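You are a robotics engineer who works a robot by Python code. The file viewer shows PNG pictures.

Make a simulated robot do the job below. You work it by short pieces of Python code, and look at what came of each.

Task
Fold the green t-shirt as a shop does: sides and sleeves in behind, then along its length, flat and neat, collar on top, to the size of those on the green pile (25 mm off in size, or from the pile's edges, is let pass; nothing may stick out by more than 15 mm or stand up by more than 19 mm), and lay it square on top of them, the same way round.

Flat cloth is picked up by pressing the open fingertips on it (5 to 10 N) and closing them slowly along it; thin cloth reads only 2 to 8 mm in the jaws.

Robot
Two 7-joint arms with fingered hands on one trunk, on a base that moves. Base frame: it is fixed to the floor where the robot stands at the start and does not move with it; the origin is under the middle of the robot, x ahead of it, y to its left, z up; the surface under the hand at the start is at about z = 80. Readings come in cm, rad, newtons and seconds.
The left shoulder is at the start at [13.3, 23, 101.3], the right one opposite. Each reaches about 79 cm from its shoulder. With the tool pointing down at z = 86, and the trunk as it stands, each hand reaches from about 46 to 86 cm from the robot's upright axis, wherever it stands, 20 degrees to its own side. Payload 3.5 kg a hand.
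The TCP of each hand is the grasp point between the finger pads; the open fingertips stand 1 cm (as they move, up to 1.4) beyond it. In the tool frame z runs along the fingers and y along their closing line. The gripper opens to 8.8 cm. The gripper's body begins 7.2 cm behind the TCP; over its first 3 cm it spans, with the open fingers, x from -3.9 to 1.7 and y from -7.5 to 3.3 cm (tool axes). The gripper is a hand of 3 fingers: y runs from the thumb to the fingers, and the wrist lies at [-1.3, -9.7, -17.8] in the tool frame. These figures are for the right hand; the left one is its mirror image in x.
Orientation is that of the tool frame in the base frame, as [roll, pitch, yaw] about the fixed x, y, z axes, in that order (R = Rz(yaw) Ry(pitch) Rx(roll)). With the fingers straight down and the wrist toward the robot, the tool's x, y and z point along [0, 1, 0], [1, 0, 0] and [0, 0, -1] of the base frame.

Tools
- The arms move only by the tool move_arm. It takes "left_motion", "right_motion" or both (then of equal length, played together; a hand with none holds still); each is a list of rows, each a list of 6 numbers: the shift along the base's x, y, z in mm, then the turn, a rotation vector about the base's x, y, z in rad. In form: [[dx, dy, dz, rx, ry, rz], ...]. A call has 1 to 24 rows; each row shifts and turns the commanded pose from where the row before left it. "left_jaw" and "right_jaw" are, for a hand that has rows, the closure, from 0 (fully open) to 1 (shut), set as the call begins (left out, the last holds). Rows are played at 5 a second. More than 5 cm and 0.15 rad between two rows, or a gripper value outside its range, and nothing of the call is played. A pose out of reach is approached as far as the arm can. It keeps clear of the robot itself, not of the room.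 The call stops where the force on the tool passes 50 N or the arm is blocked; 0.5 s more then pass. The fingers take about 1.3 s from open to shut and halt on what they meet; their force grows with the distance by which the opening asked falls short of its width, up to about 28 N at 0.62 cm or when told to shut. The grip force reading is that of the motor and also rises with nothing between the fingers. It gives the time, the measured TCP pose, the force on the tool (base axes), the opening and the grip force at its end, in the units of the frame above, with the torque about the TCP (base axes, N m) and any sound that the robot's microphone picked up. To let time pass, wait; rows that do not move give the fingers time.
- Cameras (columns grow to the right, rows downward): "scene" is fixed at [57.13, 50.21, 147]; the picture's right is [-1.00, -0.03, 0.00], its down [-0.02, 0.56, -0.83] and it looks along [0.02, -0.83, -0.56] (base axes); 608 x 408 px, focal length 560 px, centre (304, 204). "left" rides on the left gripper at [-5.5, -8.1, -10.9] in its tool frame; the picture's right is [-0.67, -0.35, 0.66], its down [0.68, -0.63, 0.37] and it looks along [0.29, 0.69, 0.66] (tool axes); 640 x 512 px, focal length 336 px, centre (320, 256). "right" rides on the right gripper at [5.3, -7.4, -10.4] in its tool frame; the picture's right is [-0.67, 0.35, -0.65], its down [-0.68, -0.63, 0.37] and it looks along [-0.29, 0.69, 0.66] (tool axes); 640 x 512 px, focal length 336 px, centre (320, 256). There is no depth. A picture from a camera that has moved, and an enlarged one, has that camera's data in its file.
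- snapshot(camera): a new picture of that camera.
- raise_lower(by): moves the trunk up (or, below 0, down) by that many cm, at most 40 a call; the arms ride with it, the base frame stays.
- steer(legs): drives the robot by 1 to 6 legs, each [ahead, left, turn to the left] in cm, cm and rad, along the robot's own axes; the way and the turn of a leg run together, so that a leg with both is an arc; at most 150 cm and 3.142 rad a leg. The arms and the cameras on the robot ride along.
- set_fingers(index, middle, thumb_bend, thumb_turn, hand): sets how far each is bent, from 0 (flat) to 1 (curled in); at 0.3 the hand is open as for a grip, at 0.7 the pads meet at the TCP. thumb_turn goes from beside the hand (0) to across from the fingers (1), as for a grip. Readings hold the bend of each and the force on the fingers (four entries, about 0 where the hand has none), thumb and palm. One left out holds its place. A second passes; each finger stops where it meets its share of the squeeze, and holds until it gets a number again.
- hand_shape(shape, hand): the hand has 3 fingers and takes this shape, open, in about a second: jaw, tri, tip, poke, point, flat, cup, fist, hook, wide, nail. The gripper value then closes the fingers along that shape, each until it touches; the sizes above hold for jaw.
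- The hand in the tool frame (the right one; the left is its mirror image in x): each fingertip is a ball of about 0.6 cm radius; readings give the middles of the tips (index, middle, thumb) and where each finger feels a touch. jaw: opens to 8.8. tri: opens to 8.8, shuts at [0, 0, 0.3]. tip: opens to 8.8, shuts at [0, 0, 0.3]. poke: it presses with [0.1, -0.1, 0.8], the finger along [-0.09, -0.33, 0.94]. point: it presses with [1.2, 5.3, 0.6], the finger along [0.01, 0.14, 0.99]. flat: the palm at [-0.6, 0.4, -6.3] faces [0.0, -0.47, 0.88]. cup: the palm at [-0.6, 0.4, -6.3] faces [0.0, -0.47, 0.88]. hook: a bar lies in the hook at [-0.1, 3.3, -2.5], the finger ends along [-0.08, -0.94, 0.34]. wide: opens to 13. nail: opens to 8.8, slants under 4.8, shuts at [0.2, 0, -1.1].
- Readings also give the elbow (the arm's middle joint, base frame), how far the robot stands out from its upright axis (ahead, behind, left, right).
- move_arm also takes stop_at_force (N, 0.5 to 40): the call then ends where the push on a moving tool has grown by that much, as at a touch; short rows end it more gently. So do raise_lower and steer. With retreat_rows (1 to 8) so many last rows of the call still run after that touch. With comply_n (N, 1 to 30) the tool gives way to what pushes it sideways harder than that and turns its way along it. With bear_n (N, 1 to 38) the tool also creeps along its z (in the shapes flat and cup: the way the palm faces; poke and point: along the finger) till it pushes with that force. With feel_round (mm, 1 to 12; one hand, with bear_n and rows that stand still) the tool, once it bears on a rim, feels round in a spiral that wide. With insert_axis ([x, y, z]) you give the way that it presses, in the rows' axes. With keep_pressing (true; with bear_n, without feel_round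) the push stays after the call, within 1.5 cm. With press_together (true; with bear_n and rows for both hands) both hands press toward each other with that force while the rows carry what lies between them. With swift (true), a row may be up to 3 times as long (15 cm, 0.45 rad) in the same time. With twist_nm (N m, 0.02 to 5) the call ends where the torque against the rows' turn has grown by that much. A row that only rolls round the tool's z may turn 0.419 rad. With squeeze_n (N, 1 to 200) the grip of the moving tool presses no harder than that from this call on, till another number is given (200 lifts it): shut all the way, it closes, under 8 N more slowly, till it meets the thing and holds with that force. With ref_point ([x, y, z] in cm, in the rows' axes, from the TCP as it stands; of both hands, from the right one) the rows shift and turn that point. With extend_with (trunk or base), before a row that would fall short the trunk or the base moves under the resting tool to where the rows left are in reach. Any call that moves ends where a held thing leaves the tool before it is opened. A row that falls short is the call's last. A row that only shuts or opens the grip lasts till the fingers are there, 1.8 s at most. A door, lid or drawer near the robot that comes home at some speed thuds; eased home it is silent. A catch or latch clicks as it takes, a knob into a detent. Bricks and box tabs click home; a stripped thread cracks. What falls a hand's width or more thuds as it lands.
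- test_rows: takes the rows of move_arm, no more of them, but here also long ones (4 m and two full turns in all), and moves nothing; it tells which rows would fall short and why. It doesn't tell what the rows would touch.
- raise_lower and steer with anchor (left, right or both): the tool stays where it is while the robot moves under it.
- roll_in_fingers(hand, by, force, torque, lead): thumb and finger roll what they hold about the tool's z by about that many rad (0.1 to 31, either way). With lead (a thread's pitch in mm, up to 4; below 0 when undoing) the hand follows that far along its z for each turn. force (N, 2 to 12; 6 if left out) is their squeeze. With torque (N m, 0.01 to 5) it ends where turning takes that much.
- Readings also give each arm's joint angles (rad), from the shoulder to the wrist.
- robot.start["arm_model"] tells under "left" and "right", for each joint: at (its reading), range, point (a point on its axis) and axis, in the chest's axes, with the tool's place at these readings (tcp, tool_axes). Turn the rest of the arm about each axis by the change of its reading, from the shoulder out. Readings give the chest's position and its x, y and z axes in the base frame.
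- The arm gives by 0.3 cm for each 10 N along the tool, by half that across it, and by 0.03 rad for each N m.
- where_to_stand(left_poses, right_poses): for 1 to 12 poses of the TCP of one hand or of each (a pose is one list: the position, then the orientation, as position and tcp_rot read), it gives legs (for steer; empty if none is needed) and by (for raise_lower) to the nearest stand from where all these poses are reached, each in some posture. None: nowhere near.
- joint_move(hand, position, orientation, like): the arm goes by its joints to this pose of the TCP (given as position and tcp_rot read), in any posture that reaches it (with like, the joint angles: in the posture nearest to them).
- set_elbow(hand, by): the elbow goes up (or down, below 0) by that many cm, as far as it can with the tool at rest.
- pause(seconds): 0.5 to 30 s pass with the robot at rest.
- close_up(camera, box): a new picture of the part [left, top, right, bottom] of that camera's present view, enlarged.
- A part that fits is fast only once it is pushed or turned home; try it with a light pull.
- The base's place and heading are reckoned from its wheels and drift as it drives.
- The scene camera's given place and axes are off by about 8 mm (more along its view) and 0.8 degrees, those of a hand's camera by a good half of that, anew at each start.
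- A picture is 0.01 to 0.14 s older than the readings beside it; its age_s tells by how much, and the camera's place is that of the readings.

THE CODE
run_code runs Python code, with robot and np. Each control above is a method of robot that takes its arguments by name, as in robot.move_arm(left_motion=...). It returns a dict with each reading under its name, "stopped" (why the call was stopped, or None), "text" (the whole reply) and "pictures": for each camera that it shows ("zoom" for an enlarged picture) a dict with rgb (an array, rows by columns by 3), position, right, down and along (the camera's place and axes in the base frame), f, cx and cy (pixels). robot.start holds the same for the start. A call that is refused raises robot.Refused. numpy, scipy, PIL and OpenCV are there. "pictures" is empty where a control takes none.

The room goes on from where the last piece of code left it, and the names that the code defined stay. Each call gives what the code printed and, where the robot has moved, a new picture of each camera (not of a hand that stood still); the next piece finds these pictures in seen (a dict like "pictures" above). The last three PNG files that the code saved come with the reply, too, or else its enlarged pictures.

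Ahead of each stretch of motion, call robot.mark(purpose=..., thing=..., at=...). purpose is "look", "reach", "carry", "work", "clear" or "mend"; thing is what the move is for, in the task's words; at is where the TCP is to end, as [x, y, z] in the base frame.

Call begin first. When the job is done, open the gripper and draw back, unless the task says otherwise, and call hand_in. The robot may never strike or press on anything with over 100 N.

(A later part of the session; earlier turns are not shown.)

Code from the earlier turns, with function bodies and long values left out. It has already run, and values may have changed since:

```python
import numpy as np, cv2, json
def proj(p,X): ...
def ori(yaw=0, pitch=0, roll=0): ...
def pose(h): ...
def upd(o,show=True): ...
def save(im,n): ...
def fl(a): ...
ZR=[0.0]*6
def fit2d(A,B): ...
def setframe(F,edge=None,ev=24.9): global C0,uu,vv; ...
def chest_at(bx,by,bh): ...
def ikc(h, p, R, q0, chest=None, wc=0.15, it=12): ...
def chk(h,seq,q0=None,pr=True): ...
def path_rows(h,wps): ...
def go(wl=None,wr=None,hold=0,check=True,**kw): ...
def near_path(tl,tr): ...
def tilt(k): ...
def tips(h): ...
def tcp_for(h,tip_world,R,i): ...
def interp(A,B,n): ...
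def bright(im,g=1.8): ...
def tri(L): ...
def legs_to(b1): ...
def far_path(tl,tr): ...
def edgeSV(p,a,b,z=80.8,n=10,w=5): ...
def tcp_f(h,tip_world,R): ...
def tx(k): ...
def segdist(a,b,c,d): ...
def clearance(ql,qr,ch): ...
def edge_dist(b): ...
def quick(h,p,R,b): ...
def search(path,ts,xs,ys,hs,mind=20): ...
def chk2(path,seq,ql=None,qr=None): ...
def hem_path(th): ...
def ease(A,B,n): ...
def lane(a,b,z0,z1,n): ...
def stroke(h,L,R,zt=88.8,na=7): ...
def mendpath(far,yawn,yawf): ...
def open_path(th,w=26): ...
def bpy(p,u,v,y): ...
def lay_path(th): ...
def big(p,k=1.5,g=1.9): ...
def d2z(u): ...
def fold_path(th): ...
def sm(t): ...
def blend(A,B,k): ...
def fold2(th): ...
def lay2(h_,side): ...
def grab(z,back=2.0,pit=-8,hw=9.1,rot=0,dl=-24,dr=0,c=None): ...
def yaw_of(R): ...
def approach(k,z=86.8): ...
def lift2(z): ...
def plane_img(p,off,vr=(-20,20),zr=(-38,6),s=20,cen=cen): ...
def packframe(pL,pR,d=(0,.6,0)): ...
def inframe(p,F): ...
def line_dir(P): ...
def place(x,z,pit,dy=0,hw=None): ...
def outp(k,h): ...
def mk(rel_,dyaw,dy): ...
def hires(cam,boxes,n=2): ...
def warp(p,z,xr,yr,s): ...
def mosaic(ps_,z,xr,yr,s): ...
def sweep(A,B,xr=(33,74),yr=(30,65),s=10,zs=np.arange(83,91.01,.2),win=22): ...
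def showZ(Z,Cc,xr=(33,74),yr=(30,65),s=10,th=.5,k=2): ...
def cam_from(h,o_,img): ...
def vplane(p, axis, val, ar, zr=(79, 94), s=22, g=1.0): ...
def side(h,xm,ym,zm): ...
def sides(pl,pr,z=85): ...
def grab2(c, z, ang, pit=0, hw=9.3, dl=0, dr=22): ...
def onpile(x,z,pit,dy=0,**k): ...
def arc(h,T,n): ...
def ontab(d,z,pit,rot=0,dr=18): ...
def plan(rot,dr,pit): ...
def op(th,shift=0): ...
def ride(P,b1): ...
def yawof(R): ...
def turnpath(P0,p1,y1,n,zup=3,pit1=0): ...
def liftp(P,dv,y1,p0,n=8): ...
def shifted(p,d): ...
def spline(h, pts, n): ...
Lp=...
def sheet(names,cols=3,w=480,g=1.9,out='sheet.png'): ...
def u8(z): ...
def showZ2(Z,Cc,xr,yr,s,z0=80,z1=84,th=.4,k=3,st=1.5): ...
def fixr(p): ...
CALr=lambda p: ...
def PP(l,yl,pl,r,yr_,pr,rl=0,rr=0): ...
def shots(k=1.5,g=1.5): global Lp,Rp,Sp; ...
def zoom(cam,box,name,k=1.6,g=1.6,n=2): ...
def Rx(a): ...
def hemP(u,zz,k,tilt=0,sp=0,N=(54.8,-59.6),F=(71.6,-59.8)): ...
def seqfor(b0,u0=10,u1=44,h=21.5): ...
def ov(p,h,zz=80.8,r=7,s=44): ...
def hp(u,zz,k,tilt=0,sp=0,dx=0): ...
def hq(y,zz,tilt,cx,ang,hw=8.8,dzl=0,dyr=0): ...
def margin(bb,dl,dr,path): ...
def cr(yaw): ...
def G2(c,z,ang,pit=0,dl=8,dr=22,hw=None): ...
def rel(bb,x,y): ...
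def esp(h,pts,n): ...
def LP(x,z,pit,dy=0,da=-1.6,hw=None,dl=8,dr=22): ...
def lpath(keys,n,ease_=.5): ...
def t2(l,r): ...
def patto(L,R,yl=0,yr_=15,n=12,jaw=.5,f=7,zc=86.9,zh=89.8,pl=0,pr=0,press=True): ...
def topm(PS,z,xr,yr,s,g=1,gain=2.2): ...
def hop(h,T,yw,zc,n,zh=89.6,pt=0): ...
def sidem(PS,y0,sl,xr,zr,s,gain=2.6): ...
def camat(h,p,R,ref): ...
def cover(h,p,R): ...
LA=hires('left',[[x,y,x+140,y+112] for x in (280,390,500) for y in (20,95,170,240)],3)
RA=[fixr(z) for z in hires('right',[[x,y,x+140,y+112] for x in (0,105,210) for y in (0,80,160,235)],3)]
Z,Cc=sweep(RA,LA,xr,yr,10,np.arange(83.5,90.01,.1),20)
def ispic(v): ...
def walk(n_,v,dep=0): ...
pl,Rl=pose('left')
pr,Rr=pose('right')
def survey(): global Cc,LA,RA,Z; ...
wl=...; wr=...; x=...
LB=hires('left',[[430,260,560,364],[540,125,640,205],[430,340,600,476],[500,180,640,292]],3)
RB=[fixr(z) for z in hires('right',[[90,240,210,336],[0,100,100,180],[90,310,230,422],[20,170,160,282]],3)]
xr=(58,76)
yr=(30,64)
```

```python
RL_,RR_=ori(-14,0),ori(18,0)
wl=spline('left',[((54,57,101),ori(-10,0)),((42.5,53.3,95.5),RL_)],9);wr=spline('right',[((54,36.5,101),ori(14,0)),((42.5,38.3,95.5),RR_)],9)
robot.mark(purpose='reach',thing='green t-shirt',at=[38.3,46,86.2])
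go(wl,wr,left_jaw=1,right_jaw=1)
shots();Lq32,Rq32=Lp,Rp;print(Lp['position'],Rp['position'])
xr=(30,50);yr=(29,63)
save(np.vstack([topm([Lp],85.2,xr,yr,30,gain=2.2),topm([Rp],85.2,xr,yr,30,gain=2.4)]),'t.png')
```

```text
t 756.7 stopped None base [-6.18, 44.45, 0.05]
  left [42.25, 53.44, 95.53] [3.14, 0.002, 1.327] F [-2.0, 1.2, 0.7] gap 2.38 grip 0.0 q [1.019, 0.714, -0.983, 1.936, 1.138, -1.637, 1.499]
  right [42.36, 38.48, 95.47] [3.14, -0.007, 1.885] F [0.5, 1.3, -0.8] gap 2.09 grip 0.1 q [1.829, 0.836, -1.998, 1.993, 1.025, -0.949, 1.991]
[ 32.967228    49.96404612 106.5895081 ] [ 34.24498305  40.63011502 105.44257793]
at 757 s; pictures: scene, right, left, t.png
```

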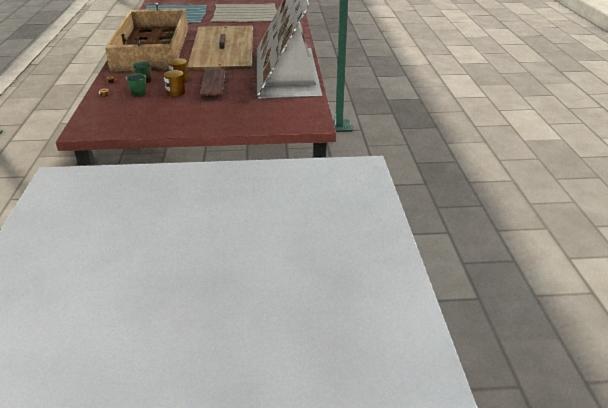

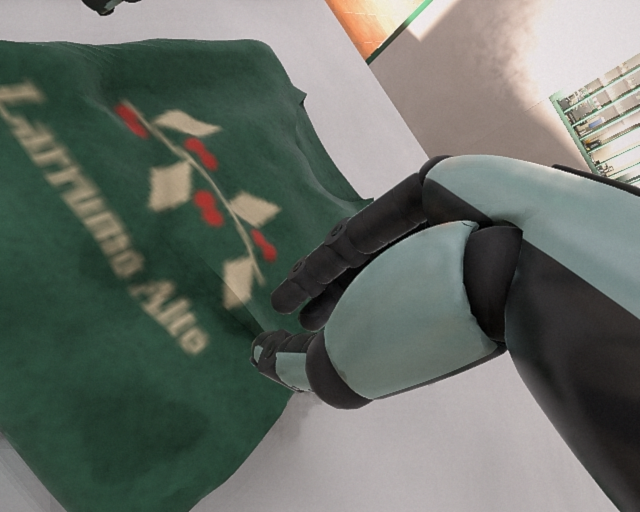

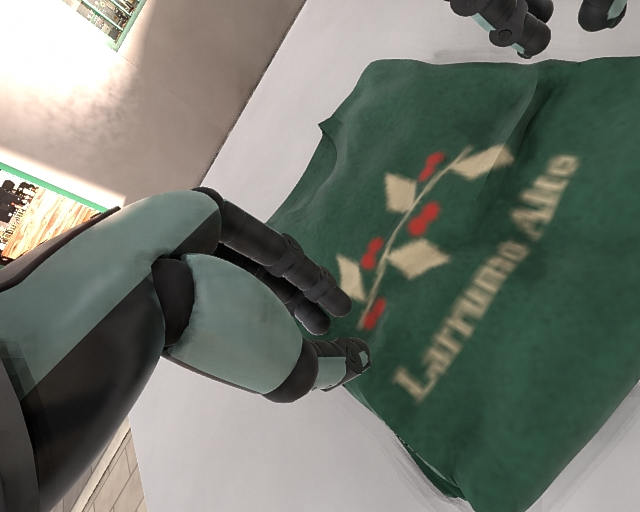

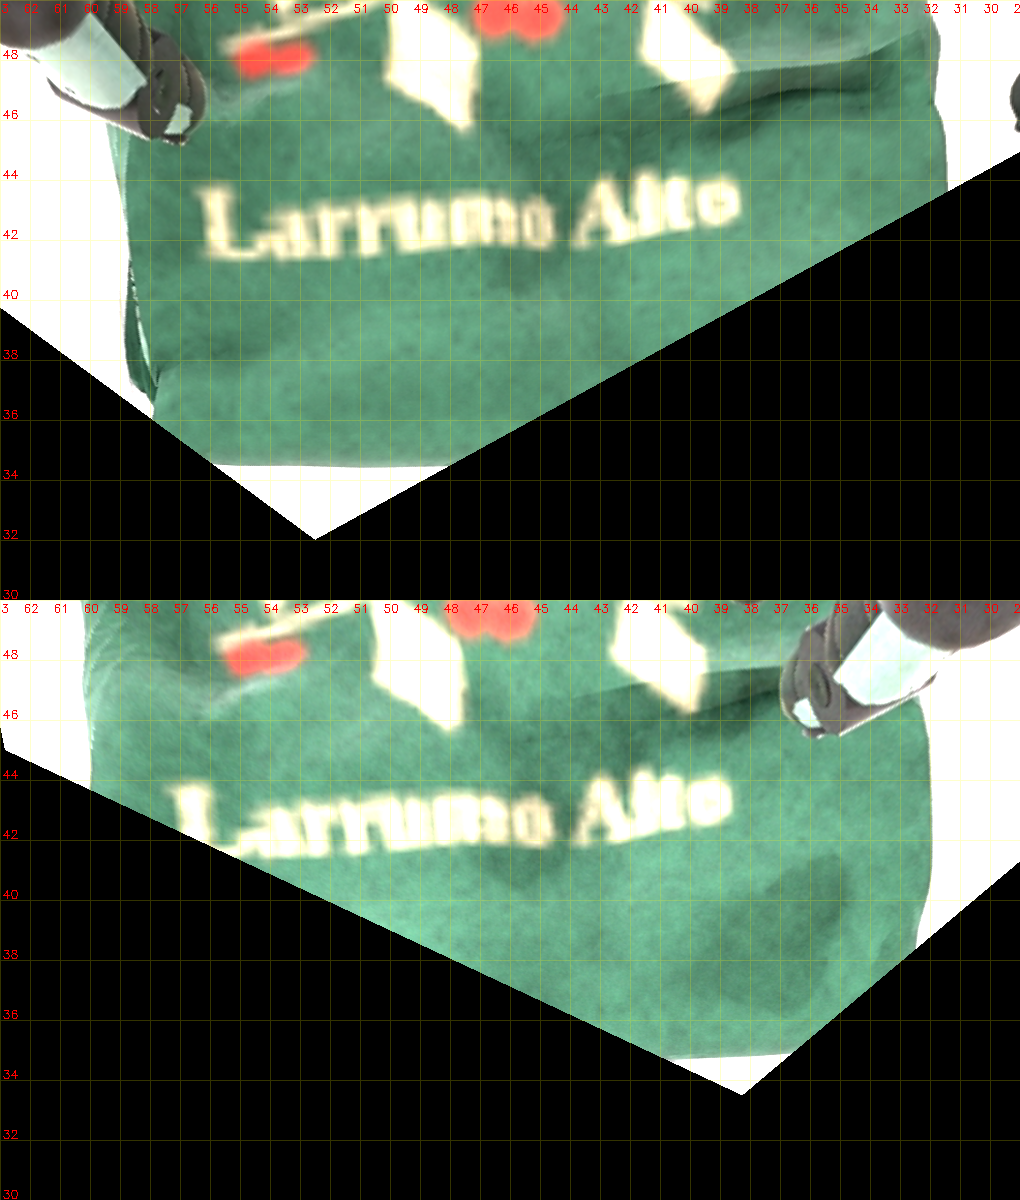

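```python
wl=spline('left',[((39,52.7,90.5),RL_),((38,52.5,88),RL_),((38,52.5,86.1),RL_)],8);wr=spline('right',[((39.2,38.8,90.5),RR_),((38.3,39,88),RR_),((38.3,39,86.1),RR_)],8)
go(wl,wr,left_jaw=1,right_jaw=1)
robot.mark(purpose='mend',thing='green t-shirt',at=[39.6,45.8,85.85])
upd(robot.move_arm(left_motion=[ZR]*3,right_motion=[ZR]*3,bear_n=4))
shots();Lq33,Rq33=Lp,Rp
n=5;row=[14/n,.6/n,0,0,0,0]
upd(robot.move_arm(left_motion=[row]*n,right_motion=[row]*n))
print(tips('left').round(2),tips('right').round(2))
shots();Lq34,Rq34=Lp,Rp
xr=(31,76);yr=(30,63)
save(np.hstack([topm([Lq33],85.3,xr,yr,20),topm([Lq34],85.3,xr,yr,20)]),'a.png')
save(np.hstack([topm([Rq33],85.3,xr,yr,20,gain=2.5),topm([Rq34],85.3,xr,yr,20,gain=2.5)]),'b.png')
```

```text
t 760.2 stopped None base [-6.18, 44.45, 0.05]
  left [38.01, 52.53, 86.08] [3.14, 0.002, 1.327] F [-2.7, 1.3, 0.9] gap 0.0 grip 27.5 q [0.827, 0.654, -1.101, 1.936, 0.834, -1.522, 1.532]
  right [38.27, 38.98, 86.11] [3.142, 0.0, 1.885] F [0.7, -0.1, -1.6] gap 0.0 grip 28.1 q [1.581, 0.717, -2.002, 1.979, 0.773, -1.105, 2.218]
t 761.2 stopped None base [-6.18, 44.45, 0.05]
  left [38.0, 52.54, 85.96] [3.14, 0.002, 1.327] F [-2.7, 1.1, 1.5] gap 0.0 grip 28.1 q [0.827, 0.653, -1.101, 1.932, 0.831, -1.518, 1.532]
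  right [38.28, 38.95, 85.65] [3.142, 0.0, 1.885] F [1.3, 1.1, 1.0] gap 0.0 grip 27.8 q [1.569, 0.714, -2.0, 1.969, 0.761, -1.103, 2.218]
t 763.1 stopped None base [-6.18, 44.45, 0.05]
  left [39.39, 52.57, 85.9] [3.14, 0.002, 1.327] F [-2.6, 2.0, 0.6] gap 0.0 grip 28.2 q [0.846, 0.642, -1.096, 1.88, 0.84, -1.482, 1.494]
  right [39.61, 39.03, 85.61] [-3.14, 0.0, 1.885] F [-1.6, -0.8, 0.4] gap 0.0 grip 28.0 q [1.573, 0.707, -1.998, 1.918, 0.773, -1.054, 2.173]
[[38.77 52.2  85.8 ]
 [39.46 53.55 85.58]
 [39.86 52.53 86.14]] [[39.25 39.41 85.35]
 [39.84 38.07 85.41]
 [39.64 38.83 85.67]]
at 764 s; pictures: scene, right, left, a.png, b.png
```

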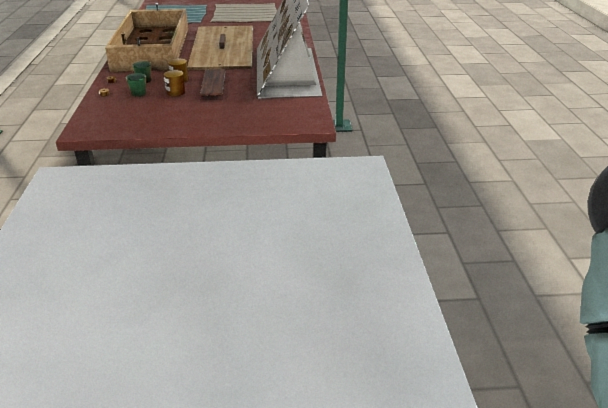

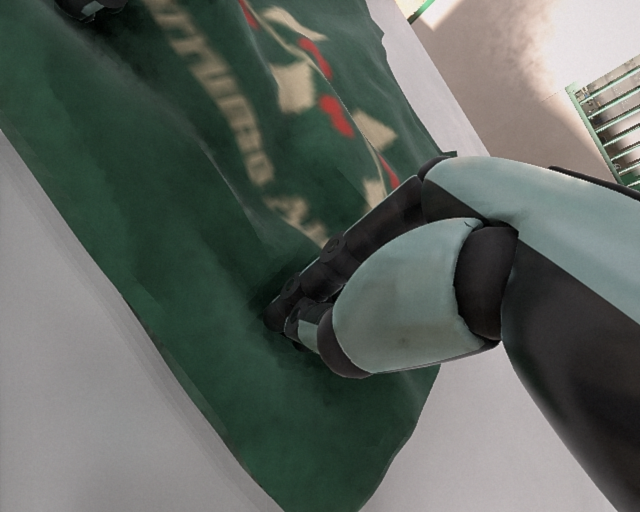

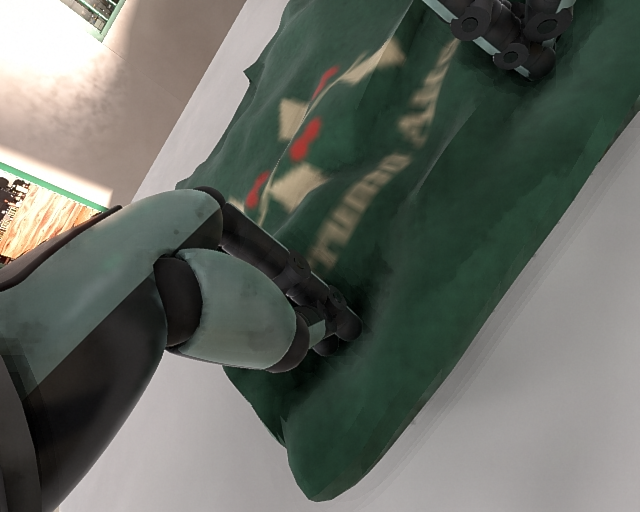

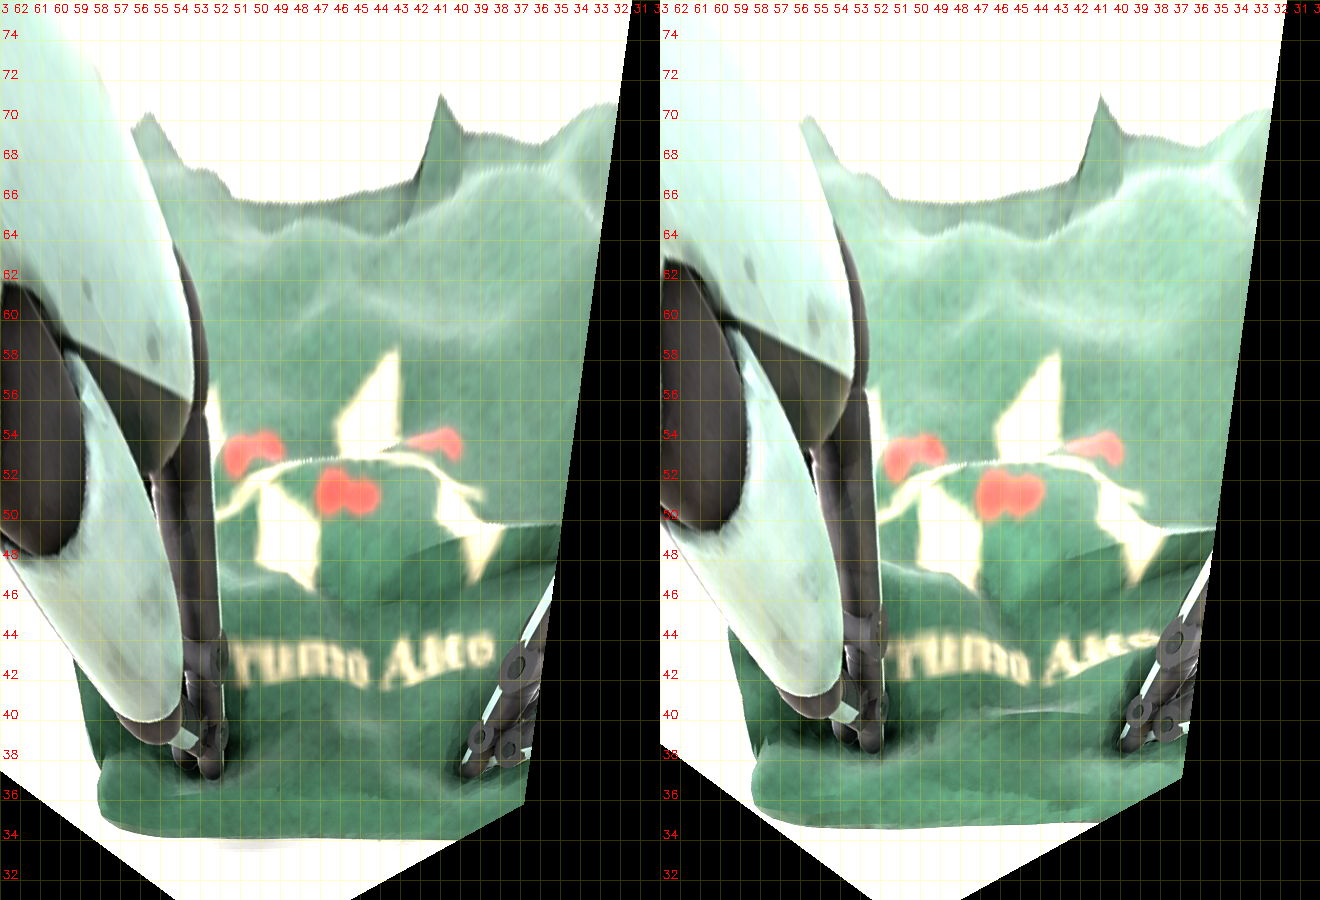

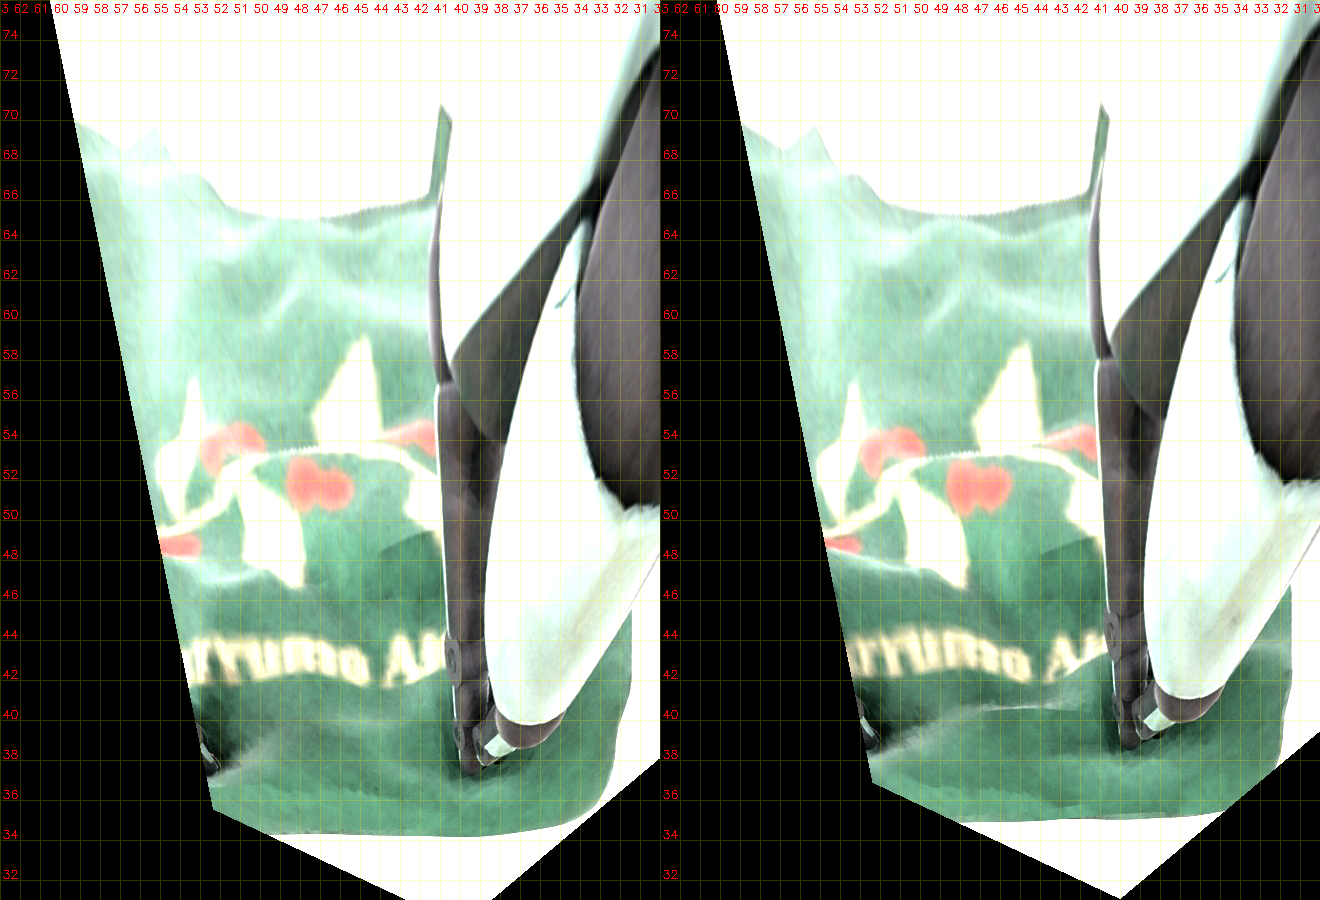

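```python
robot.mark(purpose='clear',thing='green t-shirt',at=[30.5,45.7,105])
rows=[[0,0,d,0,0,0] for d in (5,12,20)]
upd(robot.move_arm(left_motion=rows,right_motion=rows))
pl,Rl=pose('left');pr,Rr=pose('right')
wl=spline('left',[(pl+[-.6,.2,3],ori(-12,0)),((35,54.8,99),ori(-5,0)),((30.5,56.3,105),ori(0,0))],9)
wr=spline('right',[(pr+[-.6,-.2,3],ori(15,0)),((35,36.7,99),ori(6,0)),((30.5,35.2,105),ori(0,0))],9)
go(wl,wr,left_jaw=0,right_jaw=0)
survey()
```

```text
t 764.8 stopped None base [-6.18, 44.45, 0.05]
  left [39.43, 52.6, 89.63] [3.14, 0.002, 1.327] F [-3.2, 3.4, 0.1] gap 0.0 grip 27.9 q [0.892, 0.668, -1.051, 1.95, 0.948, -1.583, 1.527]
  right [39.68, 39.01, 89.21] [3.142, 0.0, 1.885] F [0.3, 0.0, -1.7] gap 0.0 grip 27.8 q [1.665, 0.752, -1.997, 1.988, 0.853, -1.058, 2.154]
t 767.9 stopped None base [-6.18, 44.45, 0.05]
  left [30.47, 56.2, 105.0] [3.136, -0.002, 1.567] F [-1.9, 3.1, 0.0] gap 8.23 grip 0.1 q [1.23, 0.89, -0.997, 2.456, 1.693, -2.267, 2.396]
  right [30.47, 35.18, 105.06] [3.136, 0.003, 1.574] F [-0.9, 0.6, 0.1] gap 8.0 grip 0.0 q [2.128, 0.972, -1.934, 2.503, 1.454, -1.463, 2.573]
median 86.29999999999984 [ 22.19320175  50.55665702 116.08916612] [ 23.34208287  39.8707805  114.98926706]
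at 778 s; pictures: scene, right, left, t.png, z.png
```

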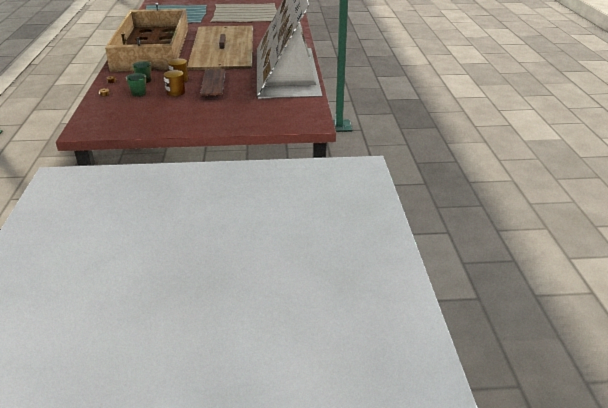

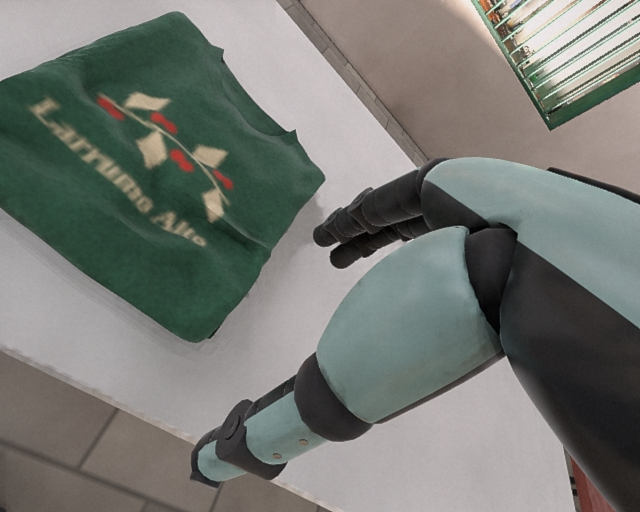

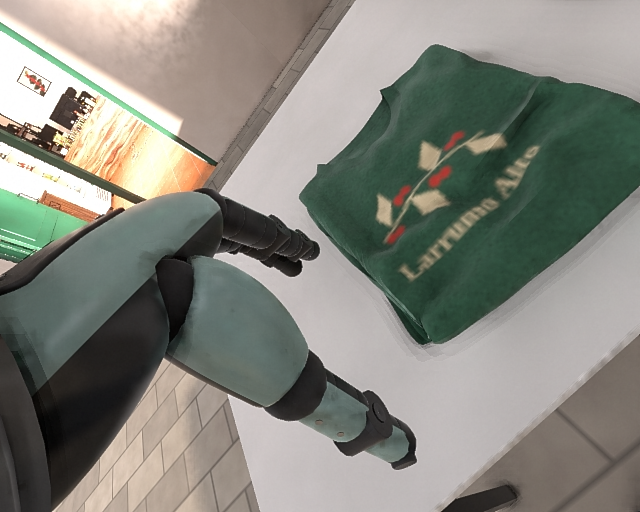

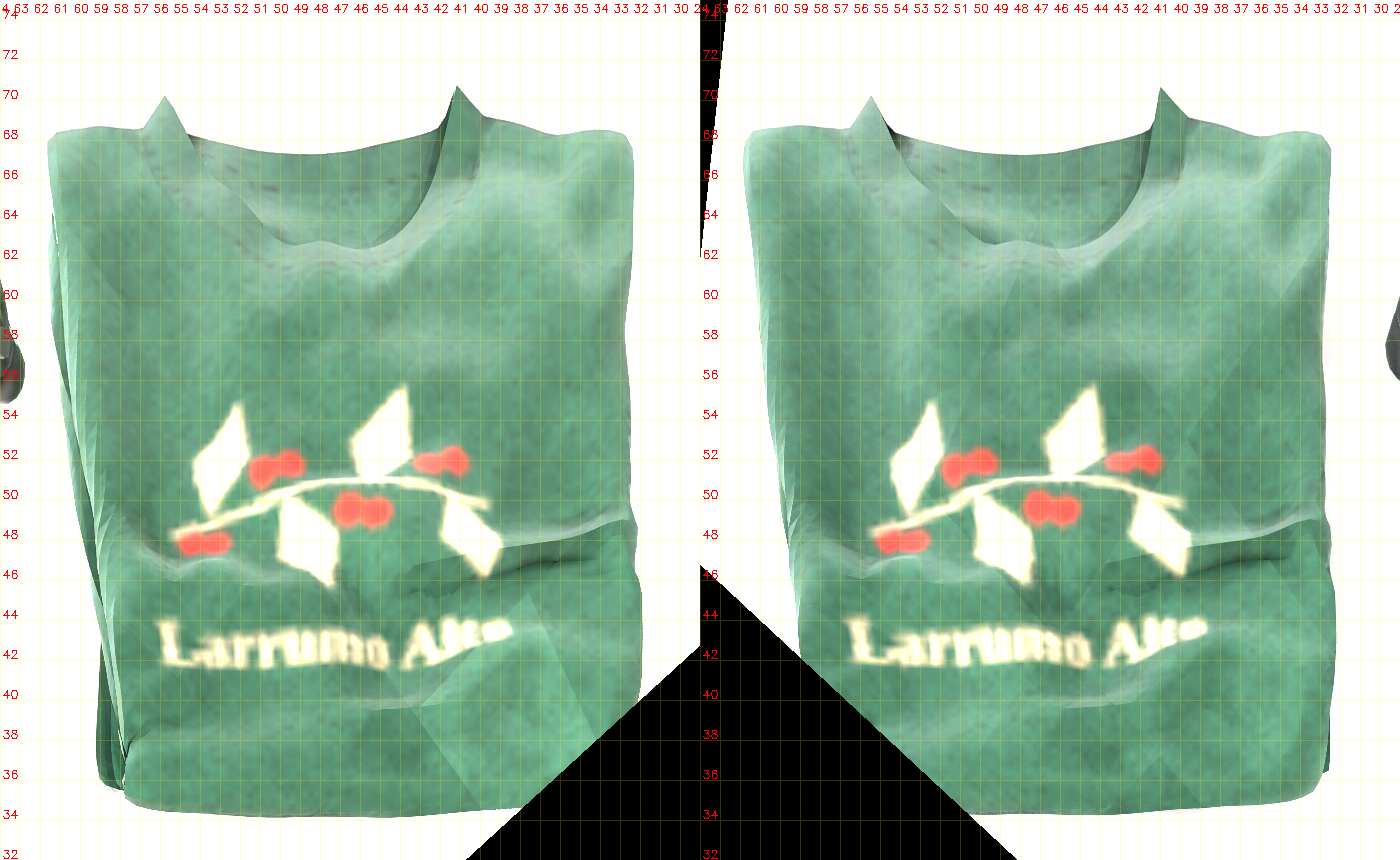

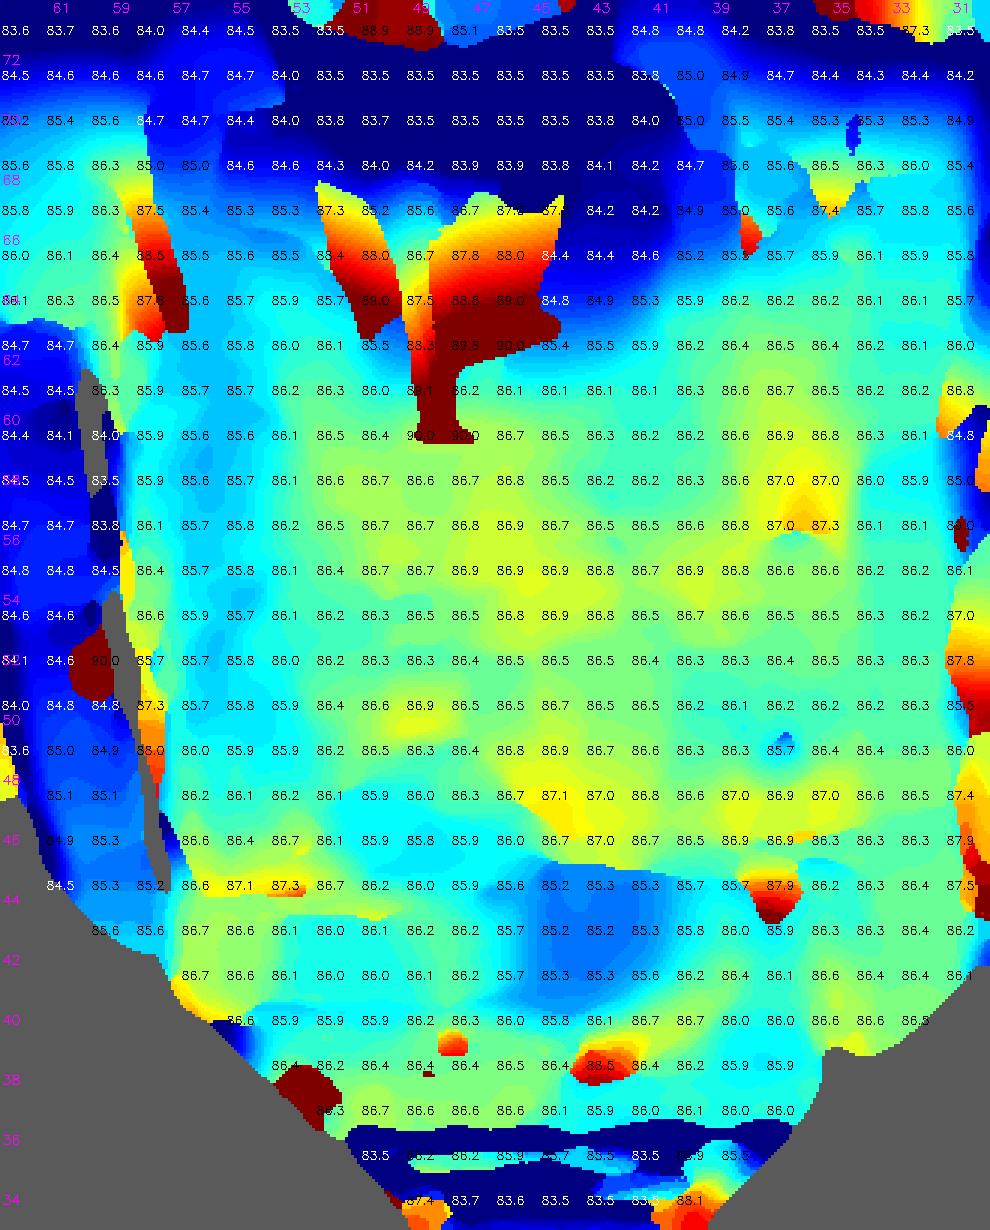

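```python
def silh(PS,xs,z,y0,y1):
    im=None;xr=(xs[0]-.5,xs[-1]+.5);yr=(min(y0,y1),max(y0,y1));s=40
    X,Y=np.meshgrid(xs,np.linspace(y0,y1,int(abs(y1-y0)*s)),indexing='ij');res=np.full(X.shape,np.nan)
    for p in PS[::-1]:
        uv,d=proj(p,np.stack([X,Y,np.full_like(X,z)],-1));H_,W_=p['rgb'].shape[:2]
        m=(d>0)&(uv[...,0]>1)&(uv[...,0]<W_-2)&(uv[...,1]>1)&(uv[...,1]<H_-2)
        c=cv2.remap(p['rgb'].astype(np.float32),uv[...,0].astype(np.float32),uv[...,1].astype(np.float32),cv2.INTER_LINEAR)
        res[m]=(c[...,0]<95)[m]
    return np.array([Y[i,np.argmax(res[i]!=1)] if (res[i]==0).any() else np.nan for i in range(len(xs))])
xs=np.arange(44,68,2.)
for z in (86.2,86.6,87,87.4,87.8):
    a=silh([Rq32],xs,z,55,65);b=silh(RA+[Rp],xs,z,55,65);print(z,(a-b).round(2),b[2].round(1))
xr=(34,72);yr=(54,64)
save(np.hstack([topm(LA+[Lp],85,xr,yr,30),topm(LA+[Lp],86.3,xr,yr,30),topm(RA+[Rp],86.3,xr,yr,30,gain=2.5),topm([Rq32],86.3,xr,yr,30,gain=2.5)]),'t.png')
```

```text
86.2 [ 0.4   0.15 -0.1  -0.13  0.08  0.15  0.1   0.05  0.05  0.1   0.13 -0.05] 59.3
86.6 [ 0.15  0.05 -0.28 -0.18  0.    0.    0.   -0.03 -0.08 -0.03 -0.03 -0.33] 59.1
87 [ 0.   -0.08  0.   -0.28 -0.13 -0.08 -0.18 -0.2  -0.18 -0.15 -0.23 -5.34] 58.5
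87.4 [-0.18 -0.18 -0.55 -0.33 -0.25 -0.28 -0.35 -0.33 -0.3  -0.25 -0.4  -0.28] 58.7
87.8 [-0.45 -0.4  -0.63 -0.45 -0.38 -0.4  -0.48 -0.48 -0.4  -0.4  -0.73  0.  ] 58.5
at 778 s; pictures: t.png
```

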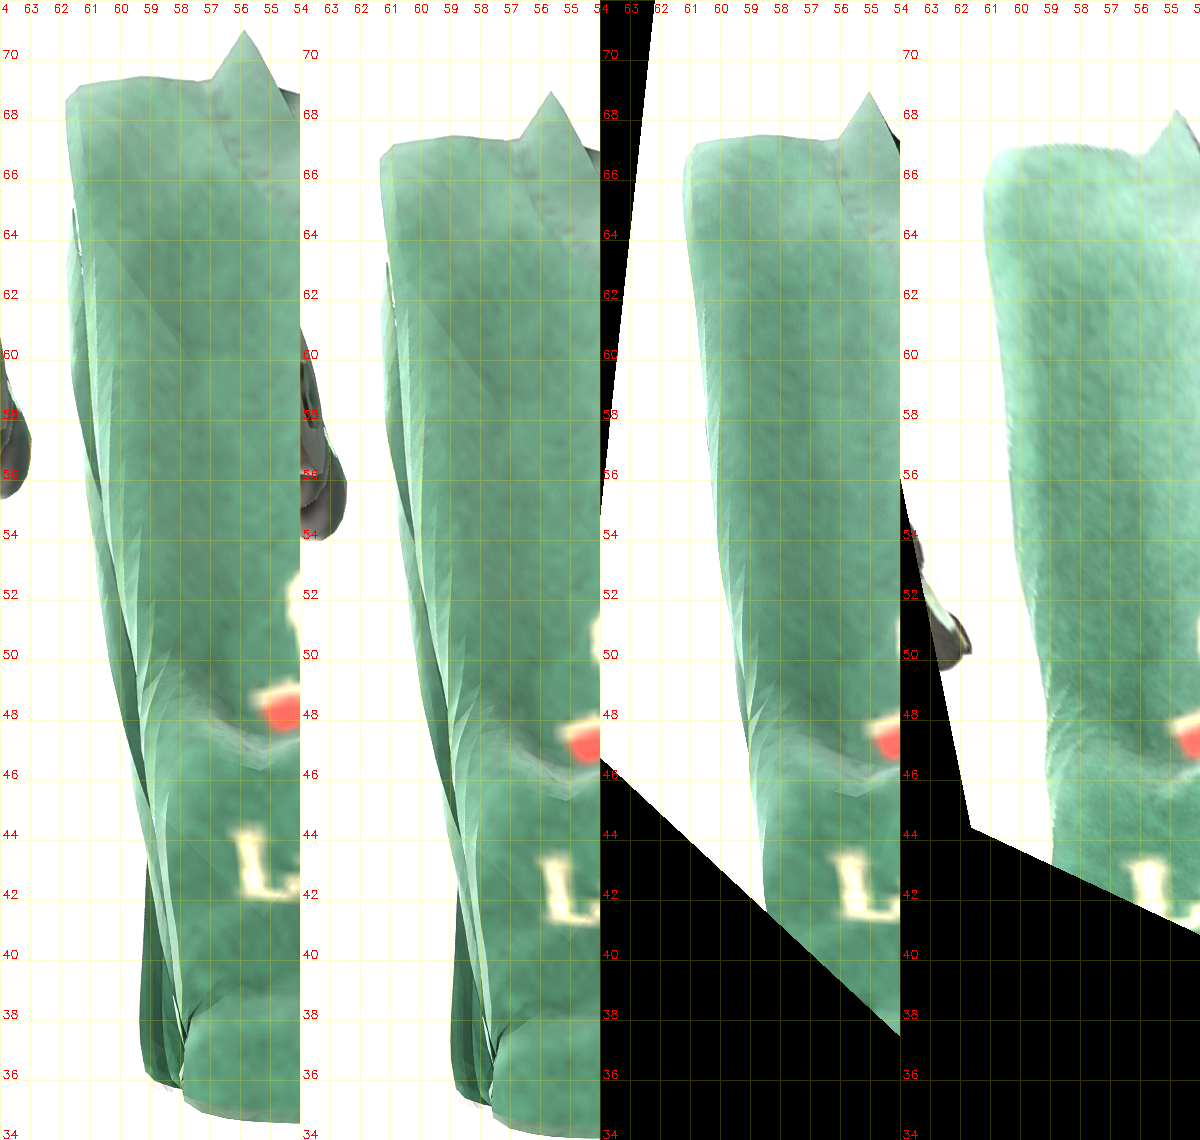

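```python
RL_,RR_=ori(2,-.5),ori(4,-.5)
for x in (61.2,60.5,60):
    wl=spline('left',[((48,57,98),ori(1,0)),((x-1.5,57.3,90.5),RL_),((x,57.3,88),RL_),((x,57.3,86.0),RL_)],14)
    wr=spline('right',[((48,36,98),ori(2,0)),((x-1.5,36.6,90.5),RR_),((x,36.6,88),RR_),((x,36.6,86.2),RR_)],14)
    t=robot.test_rows(left_motion=path_rows('left',wl+[(np.array([x,58,85.5]),RL_)]),right_motion=path_rows('right',wr+[(np.array([x+.3,37.6,85.6]),RR_)]))['text'];print(x,t[:140].split('\n')[0])
    if 'fall short' not in t: break
robot.mark(purpose='reach',thing='green t-shirt',at=[x,47,86.1])
go(wl,wr)
robot.mark(purpose='work',thing='green t-shirt',at=[x,47.8,85.7])
upd(robot.move_arm(left_motion=[ZR]*5,right_motion=[ZR]*5,bear_n=5))
print(tips('left').round(2),tips('right').round(2))
shots();Lq35,Rq35=Lp,Rp
```

```text
61.2 every row is in reach
t 784.0 stopped None base [-6.18, 44.45, 0.05]
  left [61.27, 57.3, 85.96] [-3.131, 0.0, 1.607] F [-3.1, 3.8, 0.8] gap 8.23 grip 0.1 q [1.204, 0.258, -0.937, 0.635, 0.935, -1.014, 0.965]
  right [61.27, 36.6, 86.13] [-3.128, 0.002, 1.641] F [-0.4, 0.2, -0.7] gap 8.0 grip 0.0 q [1.48, 0.419, -1.838, 0.817, 1.459, -0.717, 1.232]
t 785.5 stopped None base [-6.18, 44.45, 0.05]
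  left [61.23, 57.24, 85.54] [-3.129, 0.0, 1.607] F [-3.2, 4.1, 2.1] gap 8.06 grip 0.1 q [1.208, 0.243, -0.939, 0.599, 0.934, -0.991, 0.948]
  right [61.17, 36.6, 85.47] [-3.124, 0.002, 1.642] F [-2.1, -1.0, 3.2] gap 7.56 grip 0.0 q [1.461, 0.401, -1.829, 0.782, 1.466, -0.71, 1.204]
[[66.07 56.93 85.2 ]
 [66.15 58.35 85.14]
 [56.2  57.03 85.48]] [[66.15 37.36 85.2 ]
 [66.23 36.05 84.94]
 [56.51 36.29 85.47]]
at 786 s; pictures: scene, right, left
```

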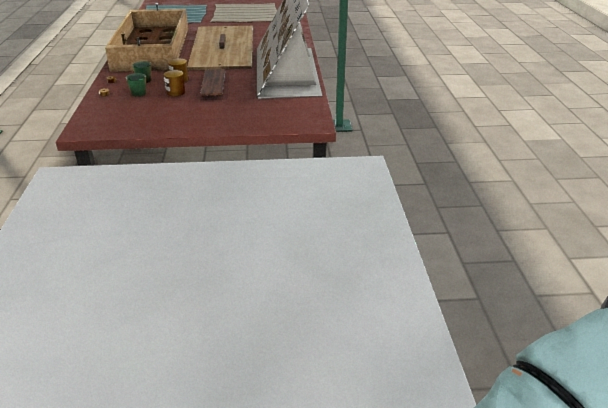

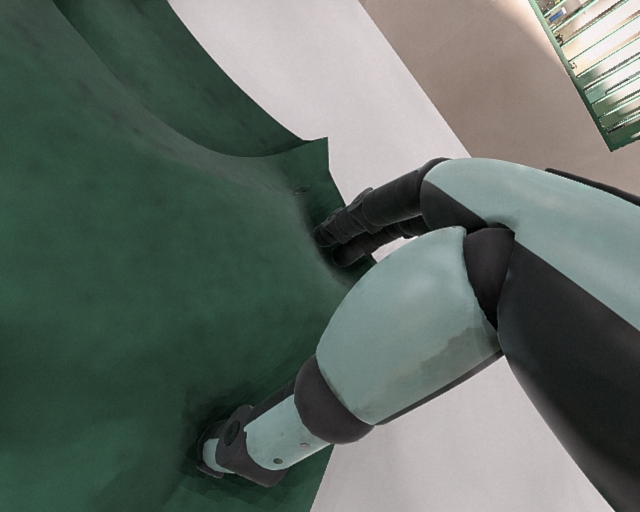

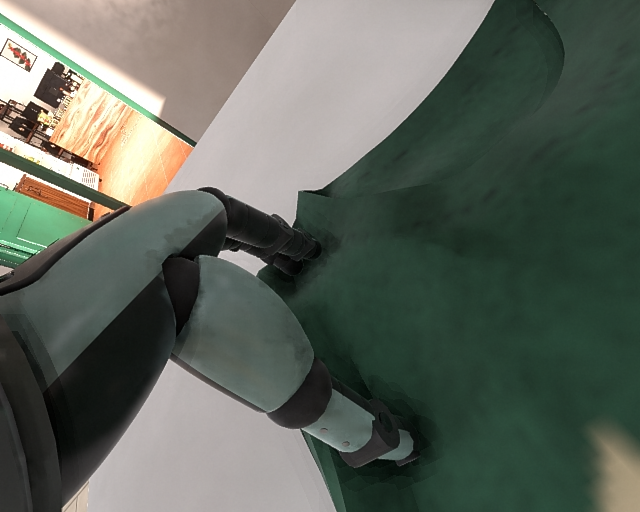

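```python
n=5;da=.03/n
upd(robot.move_arm(left_motion=[[-1./n,6./n,-.3/n,0,0,da]]*n,right_motion=[[1./n,11./n,-.3/n,0,0,da]]*n))
print(tips('left').round(2),tips('right').round(2))
pl,Rl=pose('left');pr,Rr=pose('right')
wl=[(pl+[0,0,.6],Rl),(pl+[0,0,1.8],Rl)];wr=[(pr+[0,0,.6],Rr),(pr+[0,0,1.8],Rr)]
wl+=spline('left',[(pl+[0,0,2],Rl),(pl+[-.6,.4,4.3],Rl),((56,62.5,95),ori(-8,0)),((49.5,64.5,98),ori(-12,0))],9)[1:]
wr+=spline('right',[(pr+[0,0,2],Rr),(pr+[-.6,-.4,4.3],Rr),((56,32,95),ori(10,0)),((49.5,29.8,98),ori(15,0))],9)[1:]
robot.mark(purpose='clear',thing='green t-shirt',at=[49.5,47,98])
go(wl,wr)
shots();Lq36,Rq36=Lp,Rp
LA36=hires('left',[[x,y,x+200,y+160] for x in (290,440) for y in (0,120,240,352)],2)
RA36=[fixr(z) for z in hires('right',[[x,y,x+200,y+160] for x in (0,170) for y in (0,120,240,352)],2)]
xr=(38,75)
save(np.hstack([topm(LA36+[Lp],85.0,xr,(50,64),32,gain=2.2),topm(RA36+[Rp],85.0,xr,(29,45),32,gain=2.4)]),'t.png')
print(Lp['position'],Rp['position'])
```

```text
t 789.6 stopped None base [-6.18, 44.45, 0.05]
  left [61.12, 57.81, 85.51] [-3.126, -0.002, 1.635] F [-2.8, 2.4, 1.9] gap 7.83 grip 0.1 q [1.199, 0.257, -0.935, 0.62, 0.925, -1.016, 0.988]
  right [61.36, 37.59, 85.46] [-3.124, -0.002, 1.668] F [-0.4, -1.7, 3.4] gap 7.64 grip 0.0 q [1.454, 0.372, -1.806, 0.738, 1.489, -0.705, 1.138]
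[[66.21 57.68 85.16]
 [66.   59.06 85.09]
 [56.53 57.42 85.38]] [[66.32 38.48 85.19]
 [66.41 37.21 85.12]
 [56.71 37.16 85.46]]
t 792.4 stopped None base [-6.18, 44.45, 0.05]
  left [49.51, 64.6, 97.92] [3.136, 0.0, 1.363] F [-2.1, 3.0, 1.7] gap 8.06 grip 0.1 q [0.976, 0.866, -0.789, 1.712, 1.255, -1.44, 1.082]
  right [49.44, 29.87, 97.76] [3.133, 0.002, 1.834] F [-1.6, 0.7, -1.5] gap 8.0 grip 0.0 q [1.702, 1.059, -1.855, 1.82, 1.197, -0.838, 1.508]
[ 40.20048444  60.72252731 108.96923728] [ 41.29392175  32.48658989 107.66877245]
at 797 s; pictures: scene, right, left, t.png
```

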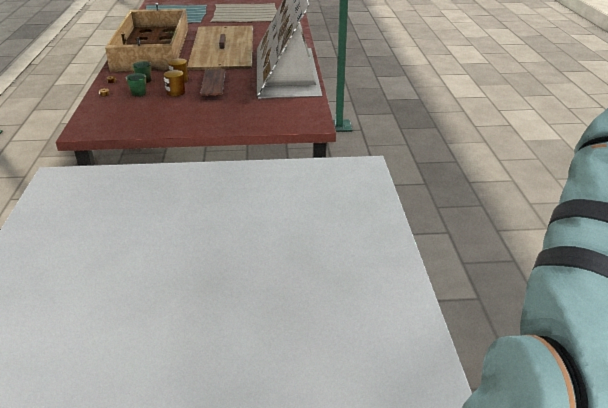

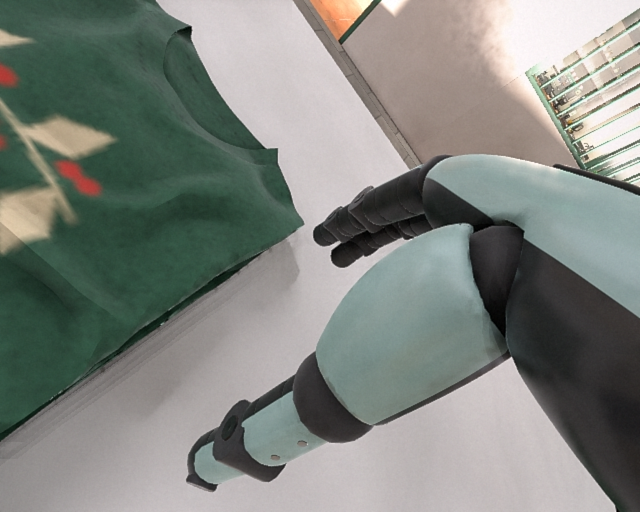

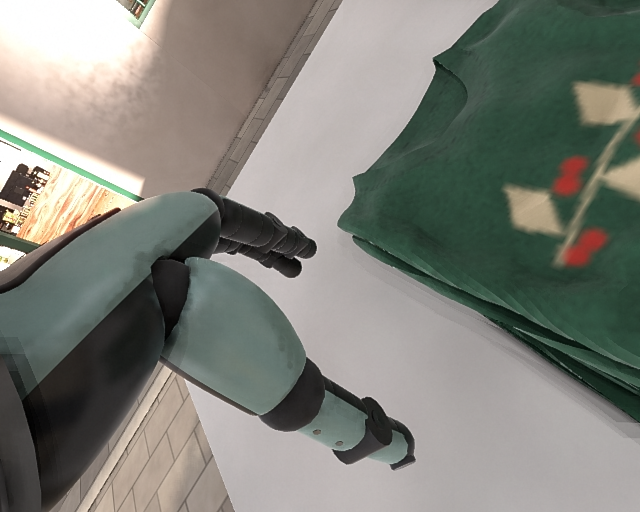

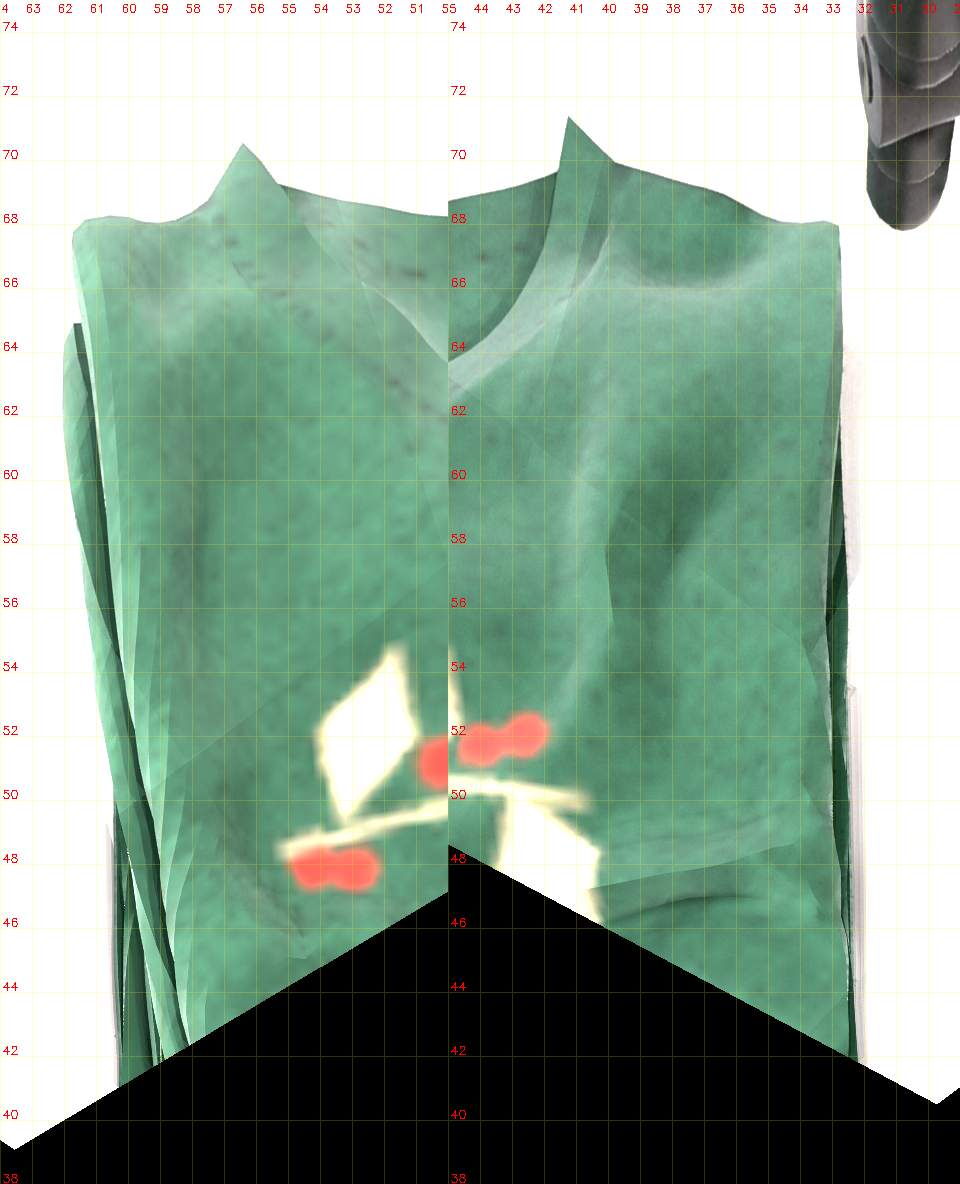

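```python
xr=(44,75);yr=(30,63)
Z,Cc=sweep(RA36,LA36,xr,yr,10,np.arange(83.5,89.01,.1),20)
save(showZ2(Z,Cc,xr,yr,10,84,89,.35,3,1.5),'z.png')
```

```text
at 797 s; pictures: z.png
```

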